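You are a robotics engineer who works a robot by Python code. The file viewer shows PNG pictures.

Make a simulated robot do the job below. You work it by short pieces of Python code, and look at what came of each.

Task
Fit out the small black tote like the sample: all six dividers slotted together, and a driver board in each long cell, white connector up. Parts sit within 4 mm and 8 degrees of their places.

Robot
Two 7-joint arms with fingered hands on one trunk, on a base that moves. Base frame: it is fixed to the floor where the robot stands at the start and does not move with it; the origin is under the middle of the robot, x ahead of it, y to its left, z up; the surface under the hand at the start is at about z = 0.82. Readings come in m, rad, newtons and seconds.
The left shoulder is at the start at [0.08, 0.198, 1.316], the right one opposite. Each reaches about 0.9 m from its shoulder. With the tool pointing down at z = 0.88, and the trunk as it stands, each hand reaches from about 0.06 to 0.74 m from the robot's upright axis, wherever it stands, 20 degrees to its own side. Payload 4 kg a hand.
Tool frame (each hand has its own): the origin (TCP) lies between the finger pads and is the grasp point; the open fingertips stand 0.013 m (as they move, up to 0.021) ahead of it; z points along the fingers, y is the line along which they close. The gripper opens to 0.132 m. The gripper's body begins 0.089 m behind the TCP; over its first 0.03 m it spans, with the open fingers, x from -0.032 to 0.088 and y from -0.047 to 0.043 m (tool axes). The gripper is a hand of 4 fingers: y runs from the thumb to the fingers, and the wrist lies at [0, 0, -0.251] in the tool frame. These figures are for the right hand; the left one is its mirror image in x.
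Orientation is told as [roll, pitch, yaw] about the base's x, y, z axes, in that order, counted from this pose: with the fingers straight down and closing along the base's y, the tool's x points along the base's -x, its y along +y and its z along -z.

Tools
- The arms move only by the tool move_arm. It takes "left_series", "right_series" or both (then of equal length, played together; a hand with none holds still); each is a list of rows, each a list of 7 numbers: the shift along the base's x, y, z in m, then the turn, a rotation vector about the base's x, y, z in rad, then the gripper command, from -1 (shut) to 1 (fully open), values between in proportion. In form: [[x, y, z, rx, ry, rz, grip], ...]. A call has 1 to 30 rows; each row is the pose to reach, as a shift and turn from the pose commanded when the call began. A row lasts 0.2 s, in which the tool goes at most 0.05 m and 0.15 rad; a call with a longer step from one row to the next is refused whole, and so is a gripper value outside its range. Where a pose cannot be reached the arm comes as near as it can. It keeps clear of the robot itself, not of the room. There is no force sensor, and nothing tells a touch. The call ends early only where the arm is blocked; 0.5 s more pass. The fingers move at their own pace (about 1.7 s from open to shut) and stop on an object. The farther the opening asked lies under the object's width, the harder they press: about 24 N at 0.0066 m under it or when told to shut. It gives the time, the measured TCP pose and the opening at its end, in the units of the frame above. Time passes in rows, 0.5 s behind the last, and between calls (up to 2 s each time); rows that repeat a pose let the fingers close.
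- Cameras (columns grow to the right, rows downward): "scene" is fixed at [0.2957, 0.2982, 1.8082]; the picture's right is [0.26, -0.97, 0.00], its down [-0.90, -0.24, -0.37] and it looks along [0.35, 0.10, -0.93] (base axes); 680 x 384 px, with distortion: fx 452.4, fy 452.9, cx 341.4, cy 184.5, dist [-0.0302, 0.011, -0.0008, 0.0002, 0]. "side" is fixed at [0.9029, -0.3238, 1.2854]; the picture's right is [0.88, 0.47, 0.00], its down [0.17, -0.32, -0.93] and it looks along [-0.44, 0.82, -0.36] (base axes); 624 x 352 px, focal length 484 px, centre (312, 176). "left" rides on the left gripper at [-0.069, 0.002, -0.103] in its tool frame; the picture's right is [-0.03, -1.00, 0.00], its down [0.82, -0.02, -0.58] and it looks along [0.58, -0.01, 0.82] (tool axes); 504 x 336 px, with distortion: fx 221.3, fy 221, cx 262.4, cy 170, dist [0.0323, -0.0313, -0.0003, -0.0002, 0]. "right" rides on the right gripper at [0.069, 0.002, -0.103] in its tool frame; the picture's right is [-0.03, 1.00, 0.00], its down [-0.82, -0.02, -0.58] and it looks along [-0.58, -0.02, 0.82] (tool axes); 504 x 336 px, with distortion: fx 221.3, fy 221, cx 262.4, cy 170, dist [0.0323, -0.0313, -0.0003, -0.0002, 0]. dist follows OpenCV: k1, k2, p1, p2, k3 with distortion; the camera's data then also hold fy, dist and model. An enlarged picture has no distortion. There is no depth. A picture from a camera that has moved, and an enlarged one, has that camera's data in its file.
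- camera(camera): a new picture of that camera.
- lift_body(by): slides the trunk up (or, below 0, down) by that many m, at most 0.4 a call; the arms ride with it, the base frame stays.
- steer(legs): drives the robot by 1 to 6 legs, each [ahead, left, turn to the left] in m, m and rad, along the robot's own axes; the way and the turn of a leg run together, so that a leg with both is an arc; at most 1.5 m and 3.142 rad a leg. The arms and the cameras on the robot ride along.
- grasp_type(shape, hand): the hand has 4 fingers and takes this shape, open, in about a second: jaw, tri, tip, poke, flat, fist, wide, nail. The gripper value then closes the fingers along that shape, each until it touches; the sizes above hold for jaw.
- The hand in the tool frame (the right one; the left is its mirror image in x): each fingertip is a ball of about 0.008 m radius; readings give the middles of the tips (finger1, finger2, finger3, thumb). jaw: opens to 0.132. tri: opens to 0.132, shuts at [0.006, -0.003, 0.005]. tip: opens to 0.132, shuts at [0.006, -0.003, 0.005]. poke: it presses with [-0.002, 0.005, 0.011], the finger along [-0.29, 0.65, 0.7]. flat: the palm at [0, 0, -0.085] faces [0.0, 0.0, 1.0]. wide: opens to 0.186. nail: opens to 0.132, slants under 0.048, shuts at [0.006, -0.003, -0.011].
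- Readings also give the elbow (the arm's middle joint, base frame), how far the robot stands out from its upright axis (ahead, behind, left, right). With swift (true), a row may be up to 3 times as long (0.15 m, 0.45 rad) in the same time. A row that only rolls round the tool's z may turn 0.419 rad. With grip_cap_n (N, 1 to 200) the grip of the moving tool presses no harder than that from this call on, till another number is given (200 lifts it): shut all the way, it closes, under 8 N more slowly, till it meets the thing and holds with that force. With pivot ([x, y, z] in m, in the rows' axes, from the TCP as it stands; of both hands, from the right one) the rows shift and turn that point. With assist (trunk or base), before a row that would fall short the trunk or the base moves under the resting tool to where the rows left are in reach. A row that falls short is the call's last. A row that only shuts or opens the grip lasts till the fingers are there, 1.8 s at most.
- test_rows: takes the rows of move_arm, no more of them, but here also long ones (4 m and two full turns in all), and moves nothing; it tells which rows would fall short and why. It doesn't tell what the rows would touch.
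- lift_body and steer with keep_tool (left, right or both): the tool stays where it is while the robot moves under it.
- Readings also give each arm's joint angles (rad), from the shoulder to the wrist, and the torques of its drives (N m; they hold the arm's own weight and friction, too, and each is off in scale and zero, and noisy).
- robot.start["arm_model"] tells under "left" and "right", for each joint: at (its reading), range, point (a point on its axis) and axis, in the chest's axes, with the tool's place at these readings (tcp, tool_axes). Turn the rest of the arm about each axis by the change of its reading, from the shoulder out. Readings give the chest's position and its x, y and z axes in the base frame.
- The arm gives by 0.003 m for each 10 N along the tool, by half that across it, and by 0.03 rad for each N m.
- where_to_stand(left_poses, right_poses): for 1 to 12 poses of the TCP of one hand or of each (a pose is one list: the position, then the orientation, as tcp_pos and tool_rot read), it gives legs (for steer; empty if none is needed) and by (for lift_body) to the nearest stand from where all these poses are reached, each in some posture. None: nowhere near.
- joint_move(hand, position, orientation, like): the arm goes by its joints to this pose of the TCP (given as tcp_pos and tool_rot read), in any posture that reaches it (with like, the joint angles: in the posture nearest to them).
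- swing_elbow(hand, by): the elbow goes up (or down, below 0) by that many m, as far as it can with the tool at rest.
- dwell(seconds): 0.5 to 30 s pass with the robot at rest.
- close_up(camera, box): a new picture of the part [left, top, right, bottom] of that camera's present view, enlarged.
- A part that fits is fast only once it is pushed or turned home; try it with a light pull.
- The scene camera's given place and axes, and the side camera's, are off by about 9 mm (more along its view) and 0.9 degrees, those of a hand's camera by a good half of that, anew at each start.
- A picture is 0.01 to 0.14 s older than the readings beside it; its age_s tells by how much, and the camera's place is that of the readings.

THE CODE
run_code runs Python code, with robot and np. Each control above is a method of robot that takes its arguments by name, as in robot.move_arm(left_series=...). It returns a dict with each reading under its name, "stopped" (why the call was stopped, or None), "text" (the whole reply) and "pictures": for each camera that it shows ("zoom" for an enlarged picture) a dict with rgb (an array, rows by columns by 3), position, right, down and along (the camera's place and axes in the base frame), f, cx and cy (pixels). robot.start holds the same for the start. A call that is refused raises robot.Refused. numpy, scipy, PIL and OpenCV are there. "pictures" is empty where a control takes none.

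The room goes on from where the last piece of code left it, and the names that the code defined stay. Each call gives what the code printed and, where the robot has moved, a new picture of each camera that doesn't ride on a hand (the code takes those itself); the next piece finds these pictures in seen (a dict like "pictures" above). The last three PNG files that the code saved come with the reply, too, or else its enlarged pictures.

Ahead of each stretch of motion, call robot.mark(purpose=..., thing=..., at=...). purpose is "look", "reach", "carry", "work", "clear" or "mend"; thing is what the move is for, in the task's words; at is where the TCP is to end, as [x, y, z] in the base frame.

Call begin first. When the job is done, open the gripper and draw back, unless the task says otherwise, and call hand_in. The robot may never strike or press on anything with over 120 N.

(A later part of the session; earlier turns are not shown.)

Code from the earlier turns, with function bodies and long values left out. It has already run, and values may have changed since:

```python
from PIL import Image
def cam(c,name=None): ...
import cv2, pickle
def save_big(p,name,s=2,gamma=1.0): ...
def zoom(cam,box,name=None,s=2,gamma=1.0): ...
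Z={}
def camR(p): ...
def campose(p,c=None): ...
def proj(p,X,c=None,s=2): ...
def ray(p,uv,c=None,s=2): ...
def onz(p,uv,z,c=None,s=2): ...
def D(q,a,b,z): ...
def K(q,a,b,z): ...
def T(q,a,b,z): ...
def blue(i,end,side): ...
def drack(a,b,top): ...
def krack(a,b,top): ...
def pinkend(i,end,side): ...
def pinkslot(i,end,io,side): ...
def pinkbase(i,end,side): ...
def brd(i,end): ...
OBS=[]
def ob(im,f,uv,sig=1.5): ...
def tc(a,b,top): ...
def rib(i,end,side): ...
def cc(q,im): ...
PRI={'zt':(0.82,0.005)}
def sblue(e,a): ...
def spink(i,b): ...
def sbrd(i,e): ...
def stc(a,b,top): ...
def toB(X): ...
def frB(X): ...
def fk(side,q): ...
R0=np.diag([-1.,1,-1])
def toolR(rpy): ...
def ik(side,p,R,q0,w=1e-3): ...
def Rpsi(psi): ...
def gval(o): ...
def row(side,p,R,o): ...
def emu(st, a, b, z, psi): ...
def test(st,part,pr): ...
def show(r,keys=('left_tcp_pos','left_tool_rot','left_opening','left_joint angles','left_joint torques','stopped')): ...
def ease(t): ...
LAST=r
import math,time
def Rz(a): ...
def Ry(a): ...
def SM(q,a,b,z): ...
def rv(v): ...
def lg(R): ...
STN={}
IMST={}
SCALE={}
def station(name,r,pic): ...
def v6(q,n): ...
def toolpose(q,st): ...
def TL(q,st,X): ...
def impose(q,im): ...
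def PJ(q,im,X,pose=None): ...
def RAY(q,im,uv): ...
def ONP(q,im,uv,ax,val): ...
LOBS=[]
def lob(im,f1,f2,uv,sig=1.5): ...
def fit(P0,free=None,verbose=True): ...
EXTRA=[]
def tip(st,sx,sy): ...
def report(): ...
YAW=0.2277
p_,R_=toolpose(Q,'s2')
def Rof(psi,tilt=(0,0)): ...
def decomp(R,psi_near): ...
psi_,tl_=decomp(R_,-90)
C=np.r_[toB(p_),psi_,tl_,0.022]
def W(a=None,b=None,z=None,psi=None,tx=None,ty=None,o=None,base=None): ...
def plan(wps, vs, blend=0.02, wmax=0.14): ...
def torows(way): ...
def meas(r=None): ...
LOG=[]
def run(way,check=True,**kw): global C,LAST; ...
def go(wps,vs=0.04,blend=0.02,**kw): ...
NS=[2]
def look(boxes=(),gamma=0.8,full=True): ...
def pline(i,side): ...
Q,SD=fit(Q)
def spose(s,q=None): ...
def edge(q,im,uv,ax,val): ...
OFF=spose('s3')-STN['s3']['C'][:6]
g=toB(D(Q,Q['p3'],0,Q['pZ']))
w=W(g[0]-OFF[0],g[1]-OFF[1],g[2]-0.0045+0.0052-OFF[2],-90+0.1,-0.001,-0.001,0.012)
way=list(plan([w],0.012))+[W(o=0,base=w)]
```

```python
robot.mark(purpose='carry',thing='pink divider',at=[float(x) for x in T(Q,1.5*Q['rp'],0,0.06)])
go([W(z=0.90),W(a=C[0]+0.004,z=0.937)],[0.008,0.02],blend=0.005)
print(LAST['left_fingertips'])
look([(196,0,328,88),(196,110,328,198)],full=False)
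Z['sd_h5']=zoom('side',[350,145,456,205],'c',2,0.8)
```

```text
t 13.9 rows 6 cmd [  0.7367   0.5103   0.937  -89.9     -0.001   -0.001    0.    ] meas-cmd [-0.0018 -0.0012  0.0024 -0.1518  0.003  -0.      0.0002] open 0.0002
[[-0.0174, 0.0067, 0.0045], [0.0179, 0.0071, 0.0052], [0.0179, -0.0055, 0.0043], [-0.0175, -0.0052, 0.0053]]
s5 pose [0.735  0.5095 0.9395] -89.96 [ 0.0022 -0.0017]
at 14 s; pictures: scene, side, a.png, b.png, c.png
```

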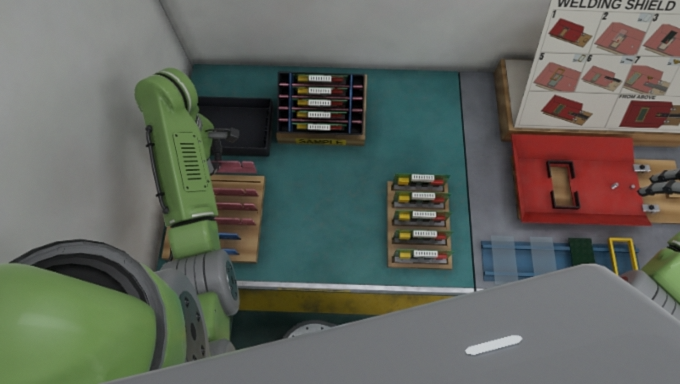

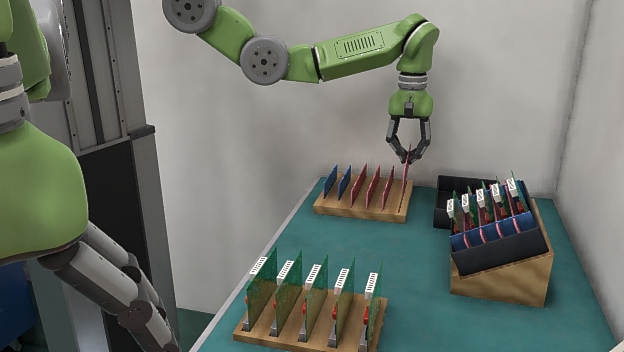

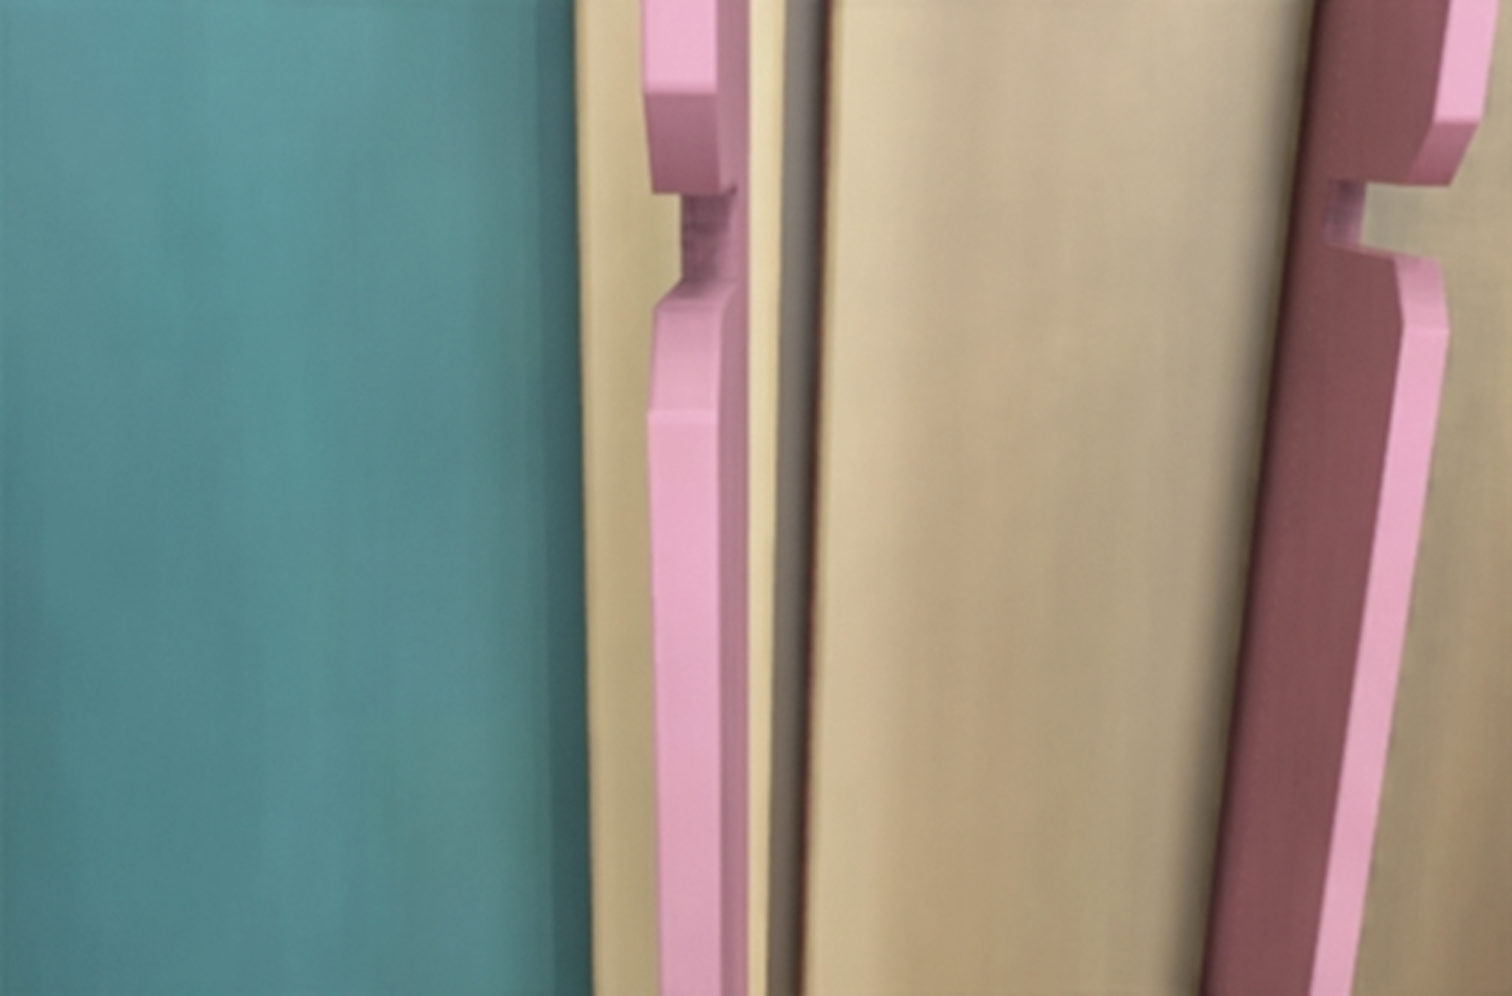

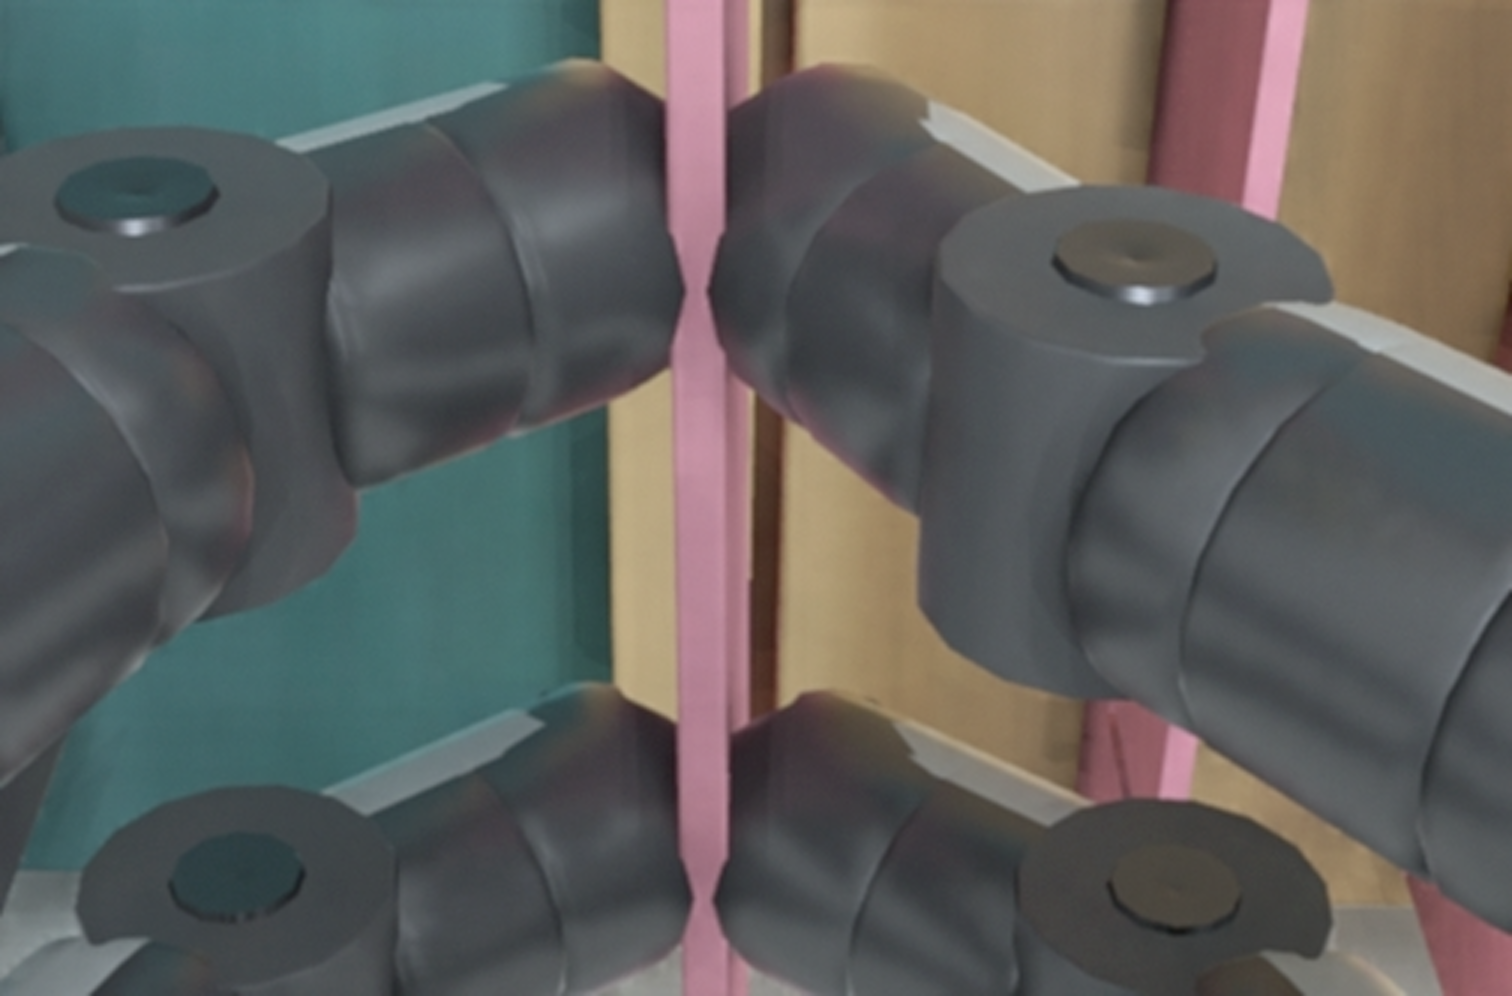

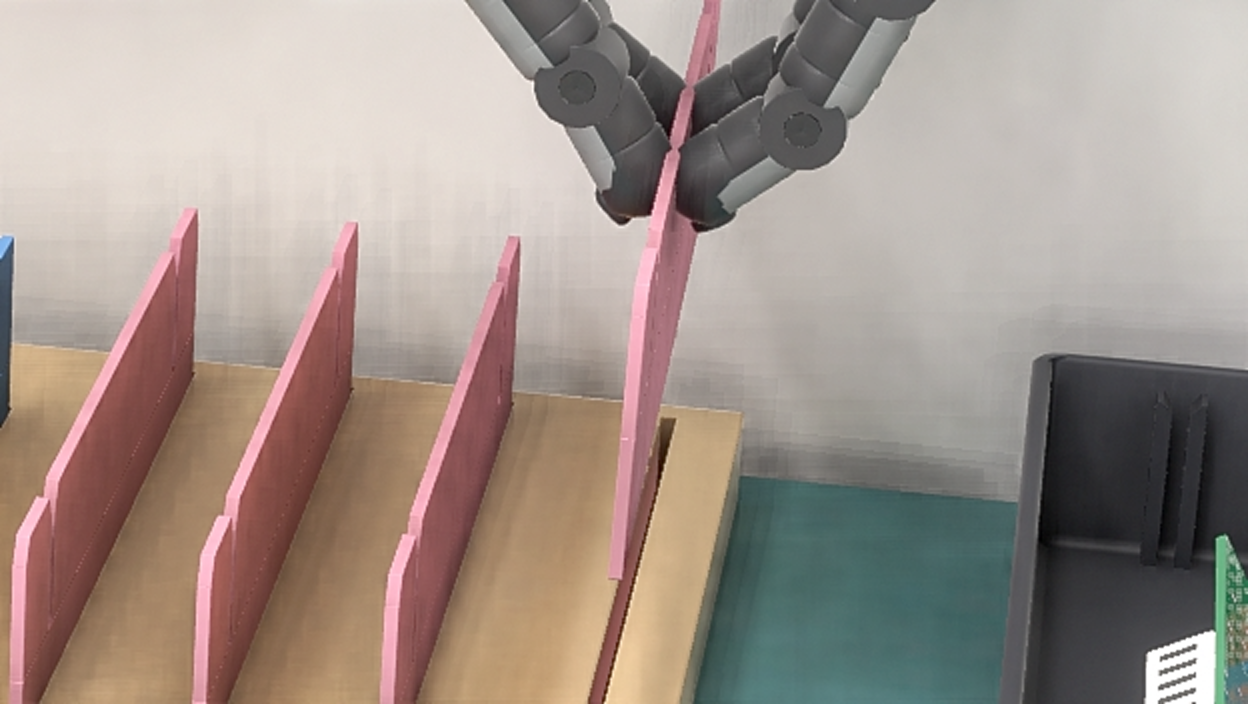

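```python
def held(n,init=(0,0,0.001,0,0,0)):
    for i in range(6):
        Q[n+'_%d'%i]=init[i]; PRI[n+'_%d'%i]=(init[i],(0.004 if i<3 else 0.04))
def HP(n,st,f):
    def g(q):
        c=v6(q,n+'_'); return TL(q,st,c[:3]+rv(c[3:])@np.array(f(q)))
    return g
Q['pH']=0.055; PRI['pT']=(0.0027,0.0003)
def hslot(n,st,end,io,side): return HP(n,st,lambda q:(end*(q['pS']+io*q['pSw']),side*q['pT']/2,0))
def htop(n,st,end,side): return HP(n,st,lambda q:(end*(q['pL']/2-q['pch']),side*q['pT']/2,0))
def hbot(n,st,end,side): return HP(n,st,lambda q:(end*q['pL']/2,side*q['pT']/2,q['pH']))
held('h3'); n,st='h3','s5'
ob('l_5a',hslot(n,st,-1,1,1),(643,93),2);ob('l_5a',hslot(n,st,-1,1,-1),(716,93),2);ob('l_5a',hslot(n,st,-1,-1,1),(649,411),np.array([2,4.]));ob('l_5a',hslot(n,st,-1,-1,-1),(718,411),np.array([2,4.]))
for im,side,uv in [('l_5a',1,(661,950)),('l_5a',-1,(722,950)),('l_5b',1,(666,30)),('l_5b',-1,(724,30)),('l_5b',1,(682,980)),('l_5b',-1,(728,980))]: lob(im,htop(n,st,-1,side),htop(n,st,1,side),uv,2)
for im,uv in [('l_5a',(748,100)),('l_5a',(748,950)),('l_5b',(749,500))]: lob(im,hbot(n,st,-1,-1),hbot(n,st,1,-1),uv,2)
ob('sd_h5',hbot(n,st,-1,-1),(610,579));ob('sd_h5',hbot(n,st,-1,1),(621,579));ob('sd_h5',htop(n,st,-1,0),(641,280),2.5);ob('sd_h5',hslot(n,st,-1,1,0),(650,249),2)
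ob('l_5a',pinkslot(2,-1,1,0),(1457,121),2);ob('l_5a',pinkslot(2,-1,-1,0),(1425,330),np.array([2,4.]))
for im,side,uv in [('l_5a',1,(1315,950)),('l_5a',-1,(1356,950)),('l_5b',1,(1270,30)),('l_5b',-1,(1306,30))]: lob(im,*pline(2,side),uv,2)
ob('l_5b',drack(1,1,1),(617,880),np.array([4,50.]))
Z['sc_h5']=zoom('scene',[200,140,290,190],'a',2,0.8)
Q,SD=fit(Q); report(); print(Q['pH'],Q['pT'],v6(Q,'h3_').round(4),[round(SD['h3_%d'%i],4) for i in range(6)])
print(spose('s5').round(4))
for e in (-1,1): print('bottom',toB(hbot(n,st,e,0)(Q)).round(4),'top',toB(htop(n,st,e,0)(Q)).round(4))
def overlay(im,segs,name='o',gamma=0.7,q=None,crop=None):
    s=SCALE.get(im,2); a=(((Z[im]['rgb']/255.)**gamma)*255).astype(np.uint8); a=cv2.resize(a,None,fx=s,fy=s,interpolation=cv2.INTER_CUBIC)
    for X1,X2,col in segs:
        uv=PJ(q or Q,im,np.linspace(X1,X2,12))-0.5
        cv2.polylines(a,[np.round(uv*16).astype(np.int32)],False,col,1,cv2.LINE_AA,4)
    Image.fromarray(a).save(name+'.png')
def platesegs(n,st,col=(255,255,0)):
    S_=[]
    for s in (-1,1):
        c=[HP(n,st,lambda q,e=e,z=z:(e*q['pL']/2,s*q['pT']/2,z*q['pH']))(Q) for e,z in ((-1,0),(1,0),(1,1),(-1,1))]
        S_+=[(c[i],c[(i+1)%4],col) for i in range(4)]
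    return S_
overlay('sc_h5',platesegs(n,st),'b')
```

```text
cost 167.1 605
  off sd_h3 [583. 238.] [-10.9   1.9]
  off l_5a [643.  93.] [11.1 -0.7]
  off l_5a [716.  93.] [14.9  0.9]
  off l_5a [649. 411.] [ 7.1 -1. ]
  off l_5a [718. 411.] [10.3  0.4]
zt 0.8206 +- 0.0007 | dyaw 0.2287 +- 0.0024 | tyaw 0.2287 +- 0.0026 | kyaw 0.2292 +- 0.0025 | pZ 0.0585 +- 0.0004 | pS 0.068 +- 0.0002 | pL 0.1908 +- 0.0013 | rp 0.0261 +- 0.0001 | gL 0.12 +- 0.0003 | gZ 0.083 +- 0.0004 | bL 0.1289 +- 0.0003 | 
mount [-0.0018 -0.0028 -0.0032 -0.0031 -0.0012  0.0059] sc [ 0.0029  0.0018 -0.0043 -0.0032  0.0064 -0.0001] sd [-0.0005  0.0006 -0.0041  0.     -0.0081  0.0023]
tote [0.8732 0.5019 0.8206] rack [0.6466 0.51   0.8206] boards [0.6473 0.0499 0.8206]
0.05455355561792618 0.002612571189951656 [ 0.0004  0.0016  0.0002  0.0015 -0.0001 -0.0018] [np.float64(0.0004), np.float64(0.0002), np.float64(0.0019), np.float64(0.0053), np.float64(0.0233), np.float64(0.0043)]
[  0.7354   0.5096   0.939  -89.9738   0.0022  -0.0017]
bottom [0.7372 0.4147 0.8841] top [0.7372 0.4184 0.9387]
bottom [0.7368 0.6055 0.8845] top [0.7368 0.6015 0.9391]
at 14 s; pictures: a.png, b.png
```

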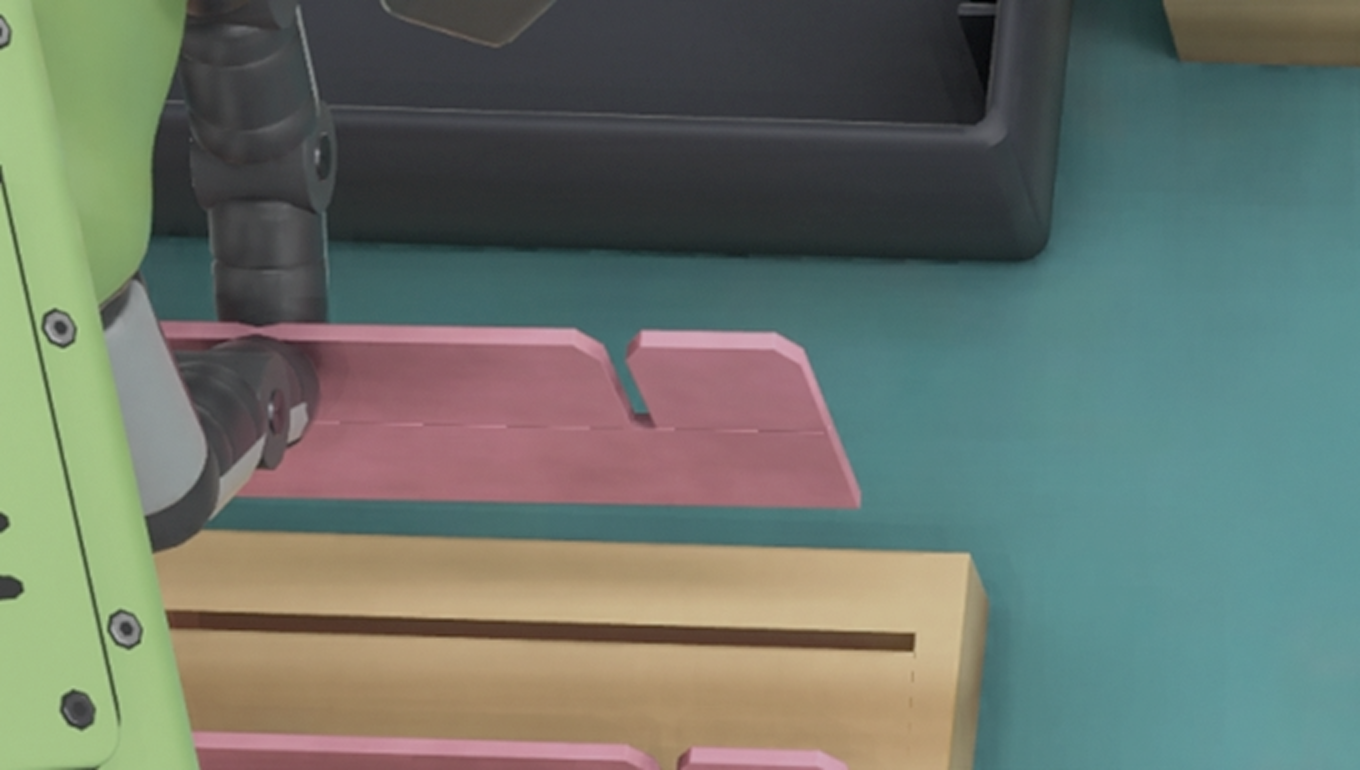

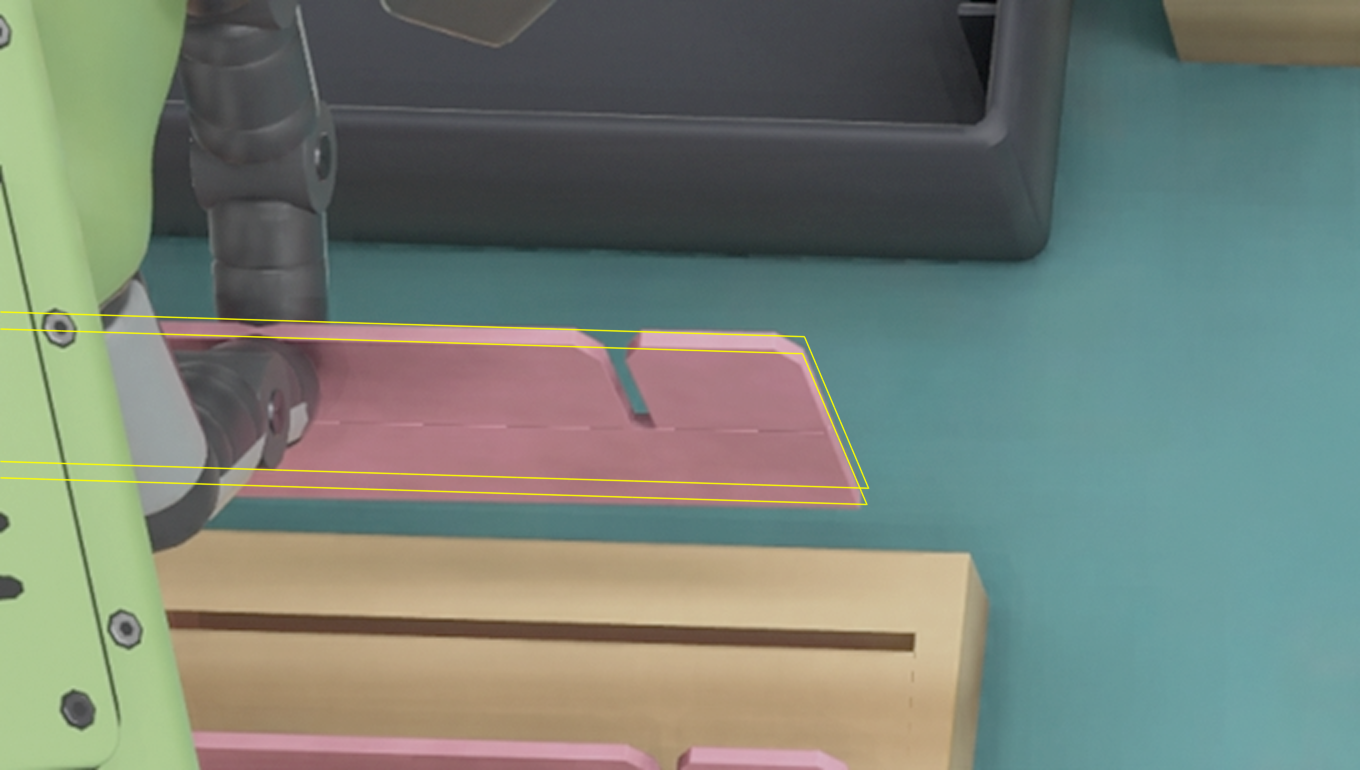

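```python
def fit(P0,free=None,verbose=True,iters=7,ims=None):
    keys=[k for k in P0 if free is None or free(k)]
    G={};GL={}
    for o in OBS:
        if ims is None or o[0] in ims: G.setdefault(o[0],[]).append(o)
    for o in LOBS:
        if ims is None or o[0] in ims: GL.setdefault(o[0],[]).append(o)
    A={im:(np.array([o[2] for o in l]),np.array([np.broadcast_to(o[3],2) for o in l],float)) for im,l in G.items()}
    class Rec(dict):
        def __getitem__(s,k): s.used.add(k); return dict.__getitem__(s,k)
    blocks=[]
    for im,l in G.items(): blocks.append(lambda q,im=im,l=l:((PJ(q,im,np.array([o[1](q) for o in l]))-A[im][0])/A[im][1]).ravel())
    def lb(q,im,l):
        ps=impose(q,im); a=PJ(q,im,np.array([o[1](q) for o in l]),ps); b=PJ(q,im,np.array([o[2](q) for o in l]),ps)
        d=b-a; d/=np.linalg.norm(d,axis=1)[:,None]; e=np.array([o[3] for o in l])-a
        return (d[:,0]*e[:,1]-d[:,1]*e[:,0])/np.array([o[4] for o in l])
    for im,l in GL.items(): blocks.append(lambda q,im=im,l=l:lb(q,im,l))
    for f in EXTRA: blocks.append(lambda q,f=f:np.atleast_1d(f(q)))
    idx={k:i for i,k in enumerate(keys)}; deps=[]
    for b in blocks:
        rq=Rec(P0); rq.used=set(); b(rq); deps.append([k for k in rq.used if k in idx])
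    q=dict(P0); pm=np.array([PRI[k][0] if k in PRI else P0[k] for k in keys]); ps=np.array([PRI[k][1] if k in PRI else 0.2 for k in keys])
    for it in range(iters):
        x=np.array([q[k] for k in keys]); H=np.diag(1/ps**2); g=(x-pm)/ps**2; cost=np.sum(((x-pm)/ps)**2)/2; nr=0
        for b,dp in zip(blocks,deps):
            if not dp: continue
            r=b(q); J=np.zeros((len(r),len(dp)))
            for j,k in enumerate(dp):
                o=q[k]; q[k]=o+1e-6; J[:,j]=(b(q)-r)/1e-6; q[k]=o
            w=np.ones(len(r)) if it<2 else 1/np.sqrt(1+(r/2)**2)
            ii=[idx[k] for k in dp]; H[np.ix_(ii,ii)]+=J.T@(J*w[:,None]); g[ii]+=J.T@(w*r); cost+=np.sum(r*r)/2; nr+=len(r)
        dx=-np.linalg.solve(H,g); q.update(zip(keys,x+dx))
    cov=np.linalg.inv(H)
    if verbose:
        print('cost',round(cost,1),nr)
        for im,l in G.items():
            for _,f,uv,sig in l:
                e=PJ(q,im,f(q))[0]-uv
                if np.abs(e/sig).max()>3: print('  off',im,uv,e.round(1))
        for im,l in GL.items():
            r=lb(q,im,l)
            for o,e in zip(l,r):
                if abs(e)>3: print('  offl',im,o[3],round(e*o[4],1))
    return q,dict(zip(keys,np.sqrt(np.diag(cov))))
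ob('sc_h5',hbot(n,st,-1,-1),(860,508));ob('sc_h5',htop(n,st,-1,1),(776,333));ob('sc_h5',hslot(n,st,-1,1,1),(642,331));ob('sc_h5',hslot(n,st,-1,-1,1),(577,329))
lob('sc_h5',hbot(n,st,-1,-1),hbot(n,st,1,-1),(250,497));lob('sc_h5',htop(n,st,-1,1),htop(n,st,1,1),(180,322))
ob('sc_h5',drack(1,-1,1),(970,554))
t0=time.time();Q,SD=fit(Q); print(time.time()-t0); report(); print(Q['pH'],Q['pT'],Q['pch'],v6(Q,'h3_').round(4),[round(float(SD['h3_%d'%i]),4) for i in range(6)])
print(spose('s5').round(4))
for e in (-1,1): print('bottom',toB(hbot(n,st,e,0)(Q)).round(4),'top',toB(htop(n,st,e,0)(Q)).round(4))
print('rack slot end',ONP(Q,'sc_h5',(914,642),2,Q['zt']+Q['dH']))
# the tote's inside
zr=Q['zt']+Q['tH']
for im,uv in [('sc_tote',(1178,100)),('sc_tote',(1150,400)),('sc_tote',(1125,620)),('sc_tote',(243,70)),('sc_tote',(148,595)),('sc_tote',(600,629)),('sc_tote',(700,50))]: print(uv,(ONP(Q,im,uv,2,zr)-toB(T(Q,0,0,0))).round(4))
print({k:round(float(Q[k]),4) for k in ('tL','tW','tH','rg','rZ','rB')})
```

```text
cost 81.0 497
1.9599733352661133
zt 0.8208 +- 0.0007 | dyaw 0.2293 +- 0.0021 | tyaw 0.2292 +- 0.0024 | kyaw 0.2298 +- 0.0022 | pZ 0.0586 +- 0.0003 | pS 0.068 +- 0.0002 | pL 0.1889 +- 0.0008 | rp 0.0261 +- 0.0001 | gL 0.12 +- 0.0003 | gZ 0.083 +- 0.0004 | bL 0.1289 +- 0.0003 | 
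mount [-0.0017 -0.0027 -0.0034 -0.0023 -0.0003  0.005 ] sc [ 0.003   0.0017 -0.0044 -0.0031  0.0063 -0.0006] sd [ 0.      0.0006 -0.0042  0.0001 -0.0086  0.0022]
tote [0.8732 0.5019 0.8208] rack [0.6466 0.51   0.8208] boards [0.6476 0.0498 0.8208]
0.05494599348122959 0.002538103591038548 0.002928249793888034 [ 0.0004  0.001  -0.0003  0.0193 -0.0007 -0.016 ] [0.0004, 0.0001, 0.0008, 0.0025, 0.0059, 0.0023]
[  0.7353   0.5096   0.9386 -90.029    0.0016  -0.0026]
bottom [0.7368 0.4156 0.8839] top [0.7377 0.4185 0.9388]
bottom [0.7339 0.6044 0.8841] top [0.7349 0.6015 0.939 ]
rack slot end [0.7317402  0.41436841 0.83993291]
(1178, 100) [ 0.0576 -0.0947  0.0436]
(1150, 400) [-0.011  -0.0954  0.0436]
(1125, 620) [-0.0594 -0.095   0.0436]
(243, 70) [0.0577 0.095  0.0436]
(148, 595) [-0.0608  0.0953  0.0436]
(600, 629) [-0.065   0.0066  0.0436]
(700, 50) [0.0657 0.0032 0.0436]
{'tL': 0.1959, 'tW': 0.1364, 'tH': 0.0436, 'rg': 0.0082, 'rZ': 0.0392, 'rB': 0.0881}
at 14 s; pictures: none, as the robot has not moved
```

```python
def tool_for(n,Ptop,Rplate):
    c=v6(Q,n+'_'); Rt=Rplate@rv(c[3:]).T; p=Ptop-Rt@c[:3]
    psi,tl=decomp(Rt,C[3]); return np.r_[toB(p),psi,tl]
def Rtote(psi): return Rz(Q['tyaw']+np.radians(psi))@R0
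def cmd_for(des,OFF,o=0.): return np.r_[des-OFF,o]
OFF=spose('s5')-STN['s5']['C'][:6]; print(OFF.round(4))
des=tool_for('h3',T(Q,1.5*Q['rp'],0,Q['tH']+0.006+Q['pH']),Rtote(-90)); print(des.round(4))
w=cmd_for(des,OFF)
robot.mark(purpose='carry',thing='pink divider',at=[float(x) for x in frB(des[:3])])
go([W(z=0.936,a=w[0]-0.005,base=w),w],[0.04,0.012],blend=0.015)
look([(196,0,328,88),(196,160,328,248)],full=False,gamma=0.6)
Z['sc_h6']=zoom('scene',[205,85,295,135],'c',2,0.55)
```

```text
[-0.0015 -0.0007  0.0016 -0.129   0.0026 -0.0016]
[  0.9113   0.5016   0.9251 -90.8296   0.0006  -0.0193]
t 15.8 rows 7 cmd [  0.9127   0.5023   0.9234 -90.7006  -0.0021  -0.0178   0.    ] meas-cmd [-0.0003 -0.0004  0.0017  0.1887  0.0059  0.0027  0.0002] open 0.0002
s6 pose [0.9131 0.5022 0.9245] -90.5 [ 0.0034 -0.0143]
at 16 s; pictures: scene, side, a.png, b.png, c.png
```

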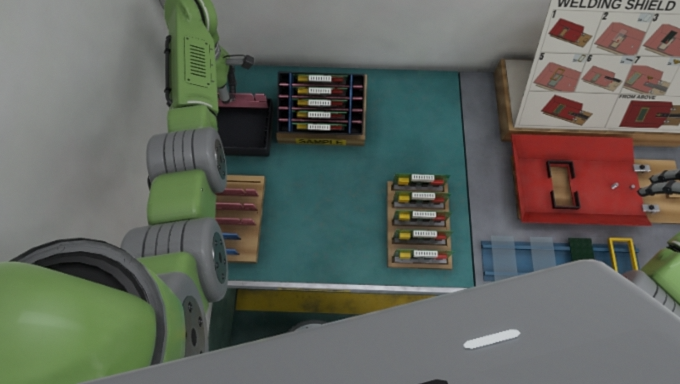

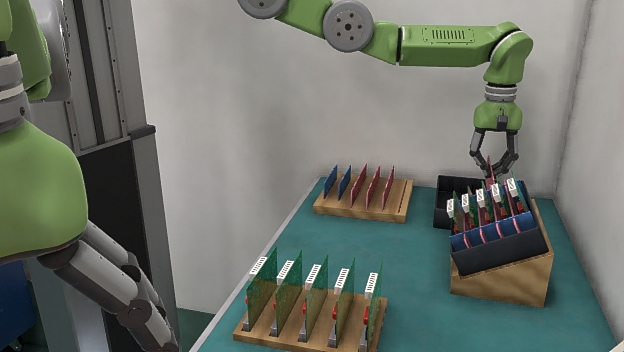

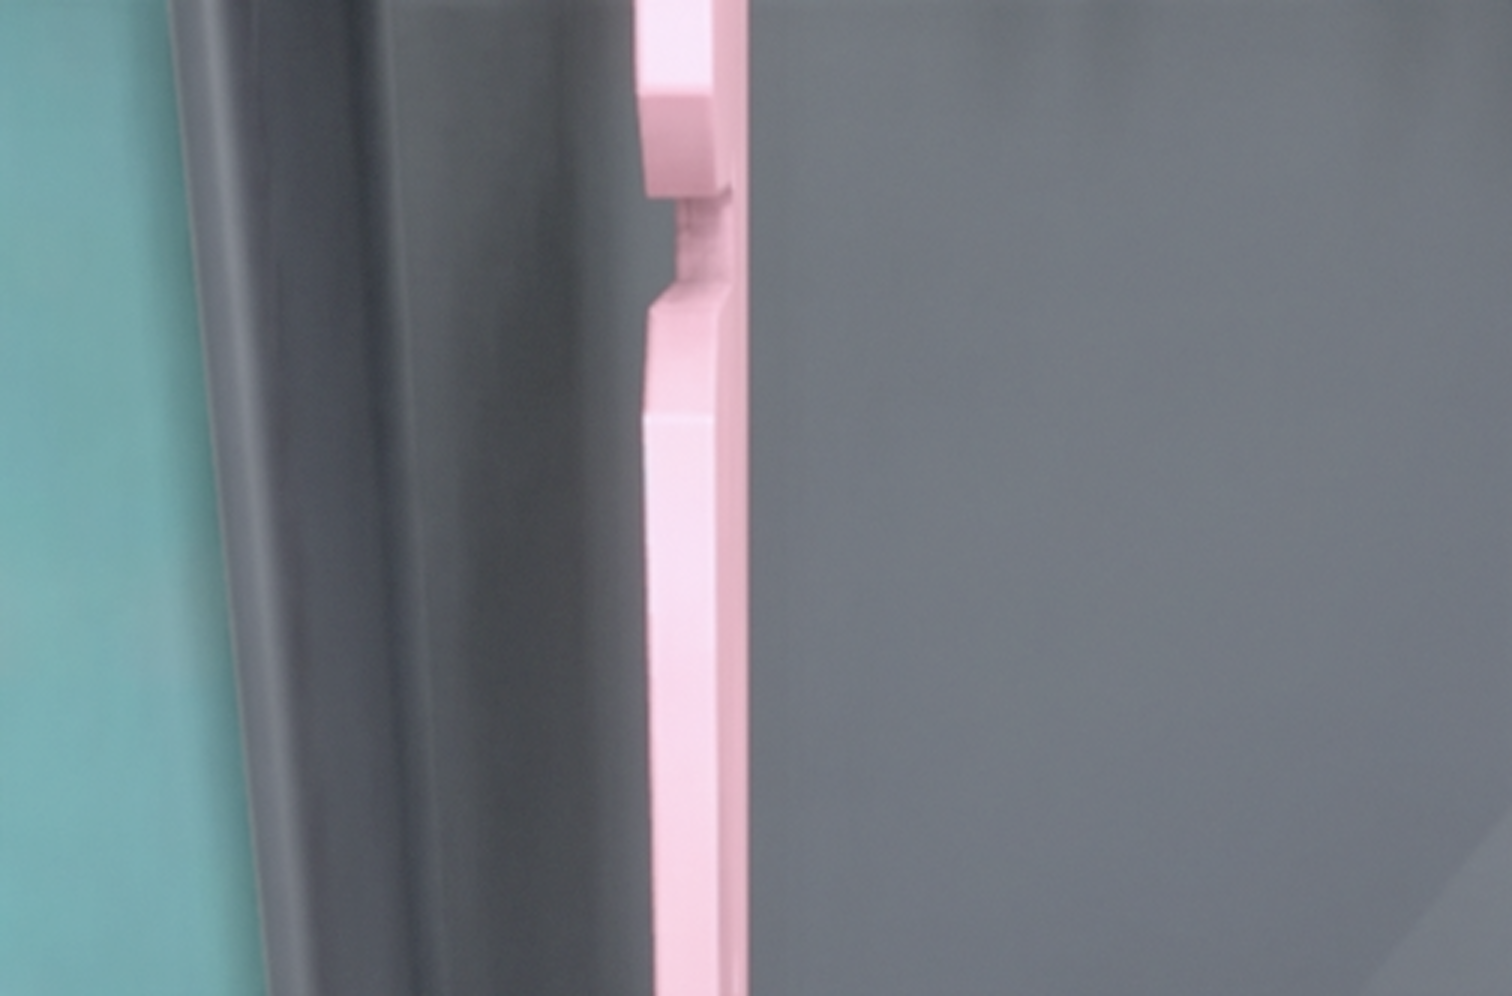

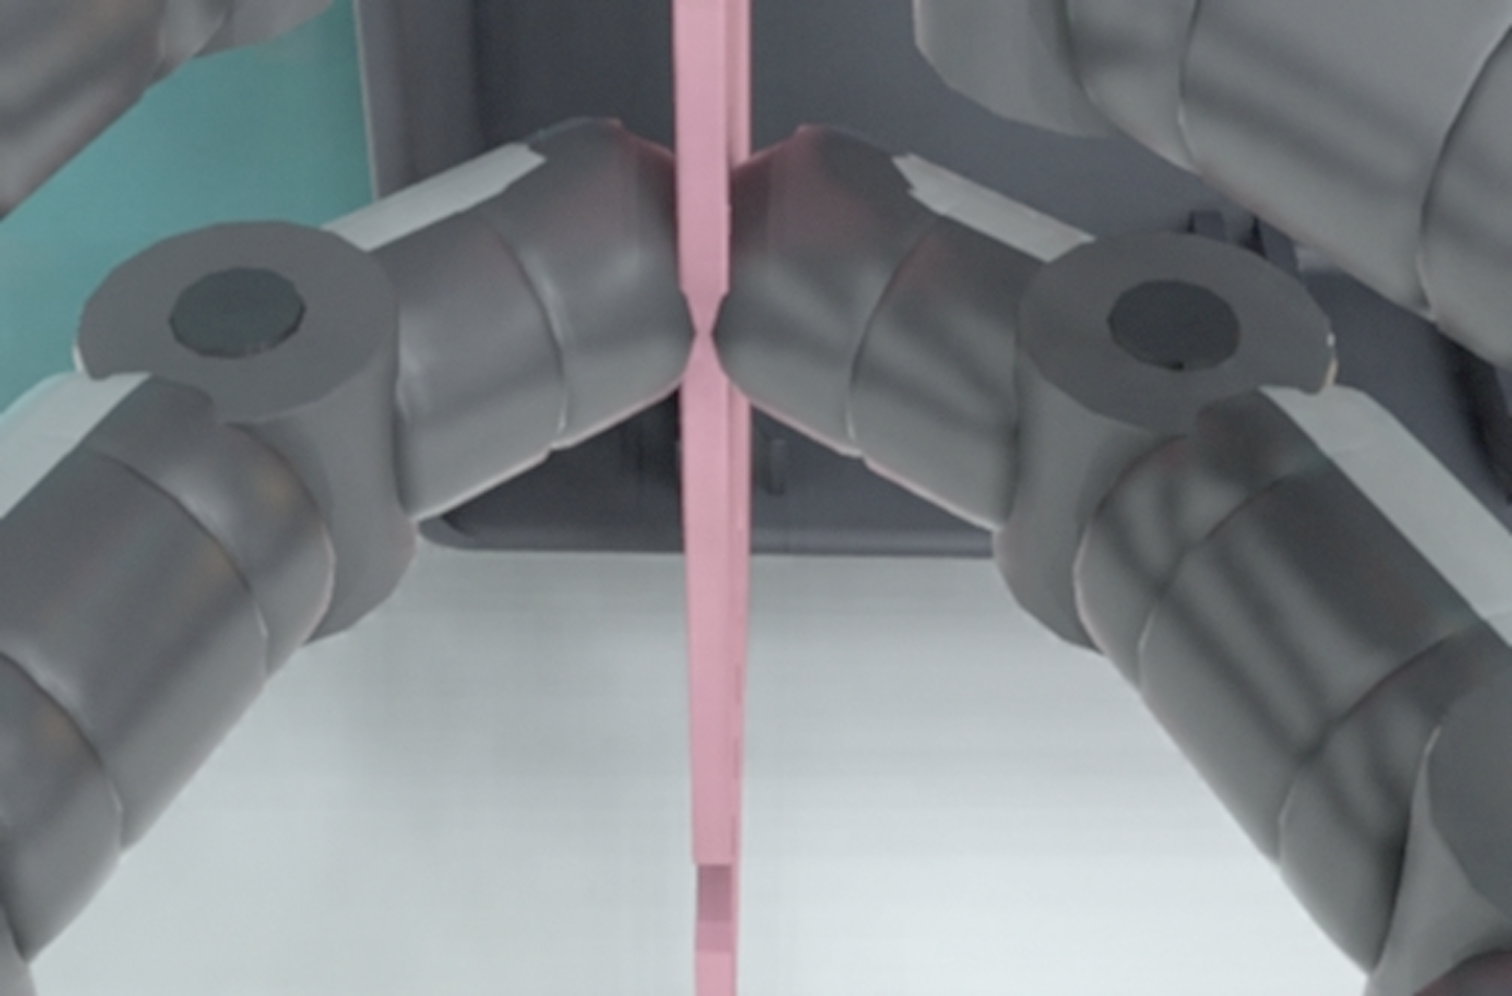

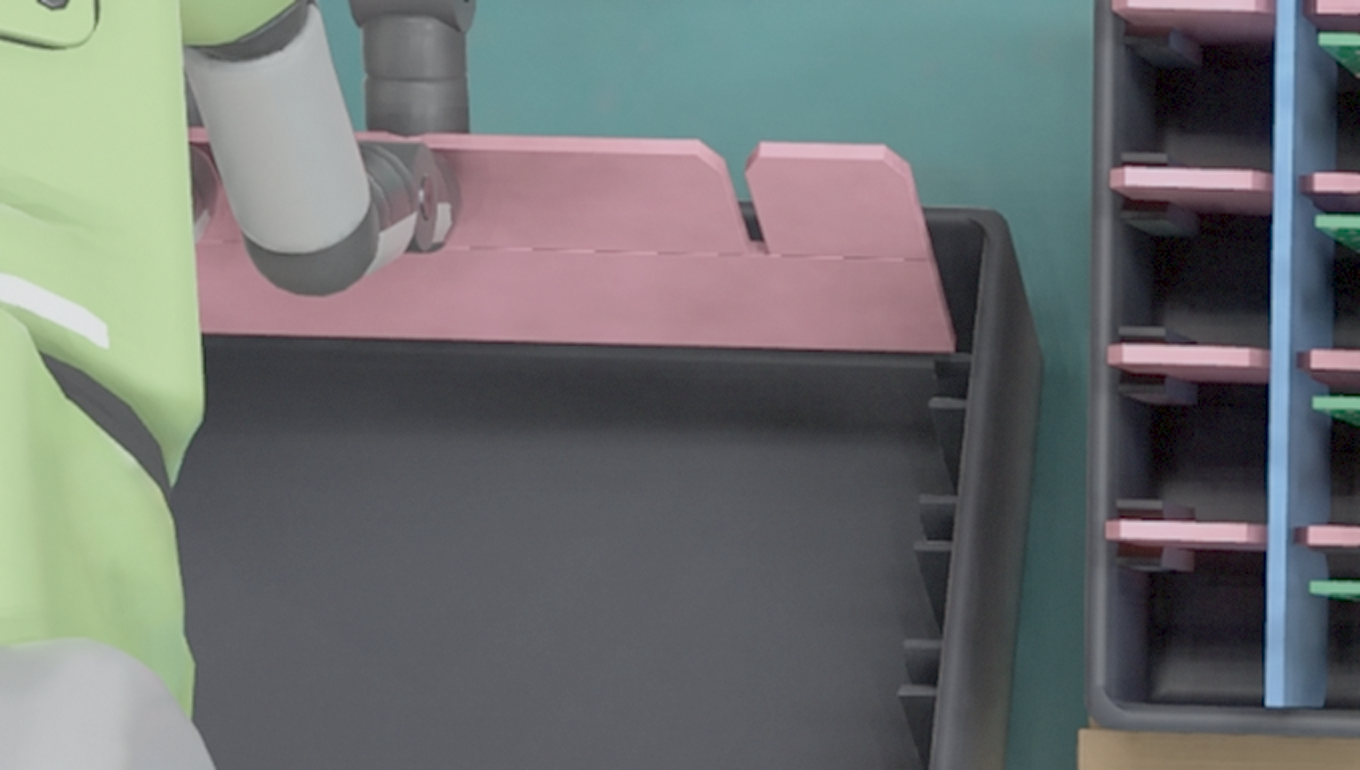

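```python
Z['sd_h6']=zoom('side',[425,150,531,210],'a',2,0.6)
Q['tBi']=0.0952; Q['tAi']=0.0653
def ribw(i,end,side): return lambda q: T(q,(i-1.5)*q['rp']+side*q['rg']/2,end*q['tBi'],q['rZ'])
for i,(f,nn) in {3:((245,144),(237,179)),2:((223,257),(216,292)),1:((203,371),(195,407)),0:((182,488),(173,525))}.items():
    ob('sc_tote',ribw(i,1,1),f,2);ob('sc_tote',ribw(i,1,-1),nn,2)
def rimR(a): return lambda q: T(q,a*0.06,-q['tBi'],q['tH']-0.001)
for im,uv in [('sc_tote',(1178,100)),('sc_tote',(1150,400)),('sc_tote',(1126,610)),('sc_h6',(982,240)),('sc_h6',(965,400)),('sc_h6',(932,740))]: lob(im,rimR(-1),rimR(1),uv,1.5)
held('h3b',v6(Q,'h3_')); n,st='h3b','s6'
EXTRA.append(lambda q:(v6(q,'h3b_')-v6(q,'h3_'))/np.array([0.0001,0.0002,0.0001,0.003,0.001,0.002]))
ob('l_6a',hslot(n,st,-1,1,1),(638,95),2);ob('l_6a',hslot(n,st,-1,1,-1),(712,95),2);ob('l_6a',hslot(n,st,-1,-1,1),(644,415),np.array([2,4.]));ob('l_6a',hslot(n,st,-1,-1,-1),(714,415),np.array([2,4.]))
ob('l_6b',hslot(n,st,1,-1,0),(713,863),2)
for im,side,uv in [('l_6a',1,(655,950)),('l_6a',-1,(718,950)),('l_6b',1,(673,30)),('l_6b',-1,(725,30))]: lob(im,htop(n,st,-1,side),htop(n,st,1,side),uv,2)
for im,uv in [('l_6a',(747,100)),('l_6a',(748,950)),('l_6b',(750,500))]: lob(im,hbot(n,st,-1,-1),hbot(n,st,1,-1),uv,2)
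ob('sc_h6',hbot(n,st,-1,-1),(954,352));ob('sc_h6',htop(n,st,-1,1),(886,145));ob('sc_h6',hslot(n,st,-1,1,1),(761,142));ob('sc_h6',hslot(n,st,-1,-1,1),(700,140))
lob('sc_h6',hbot(n,st,-1,-1),hbot(n,st,1,-1),(210,334));lob('sc_h6',htop(n,st,-1,1),htop(n,st,1,1),(200,128))
for i,(f,nn) in {3:(None,(930,401)),2:((920,498),(914,545)),1:((904,644),(898,690))}.items():
    if f: ob('sc_h6',rib(i,-1,1),f,2)
    ob('sc_h6',rib(i,-1,-1),nn,2)
ob('l_6b',ribw(3,1,-1),(777,492),np.array([3,5.]))
Q,SD=fit(Q); report(); print({k:round(float(Q[k]),4) for k in ('tBi','pH','pT','tH','rZ','rg')},v6(Q,'h3b_').round(4))
def toT(X): return Rz(-Q['tyaw'])@(X-T(Q,0,0,0))
print(spose('s6').round(4))
for e in (-1,1): print('bottom',toT(hbot(n,st,e,0)(Q)).round(4),'top',toT(htop(n,st,e,0)(Q)).round(4))
def totesegs(col=(0,255,255)):
    S_=[]
    for a,b in ((Q['tW']/2,Q['tL']/2),(Q['tAi'],Q['tBi'])):
        c=[T(Q,i*a,j*b,Q['tH']) for i,j in ((1,1),(1,-1),(-1,-1),(-1,1))]; S_+=[(c[i],c[(i+1)%4],col) for i in range(4)]
    for i in range(4):
        for e in (-1,1):
            for s in (-1,1): S_.append((rib(i,e,s)(Q),ribw(i,e,s)(Q),(255,0,0)))
    return S_
overlay('l_6b',platesegs(n,st)+totesegs(),'b',0.5); overlay('l_6a',platesegs(n,st)+totesegs(),'c',0.5)
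```

```text
cost 94.5 564
zt 0.8208 +- 0.0006 | dyaw 0.2286 +- 0.0019 | tyaw 0.2281 +- 0.0021 | kyaw 0.229 +- 0.002 | pZ 0.0587 +- 0.0003 | pS 0.0681 +- 0.0002 | pL 0.1892 +- 0.0006 | rp 0.0261 +- 0.0001 | gL 0.1201 +- 0.0003 | gZ 0.0831 +- 0.0004 | bL 0.129 +- 0.0003 | 
mount [-0.0017 -0.0027 -0.0033 -0.0024 -0.0006  0.0054] sc [ 0.0029  0.002  -0.0058 -0.0027  0.0068  0.0001] sd [-0.0008  0.0004 -0.0056  0.     -0.0079  0.0023]
tote [0.8736 0.5017 0.8208] rack [0.6468 0.5101 0.8208] boards [0.6474 0.0493 0.8208]
{'tBi': 0.0945, 'pH': 0.0552, 'pT': 0.0025, 'tH': 0.0436, 'rZ': 0.0395, 'rg': 0.0083} [ 0.0006  0.0011 -0.0008  0.0208  0.0013 -0.0172]
[  0.9123   0.5027   0.9239 -90.4783   0.0033  -0.0139]
bottom [ 0.0402 -0.0929  0.0482] top [ 0.0406 -0.0902  0.1035]
bottom [0.0386 0.0963 0.0491] top [0.039  0.0931 0.1043]
at 16 s; pictures: a.png, b.png, c.png
```

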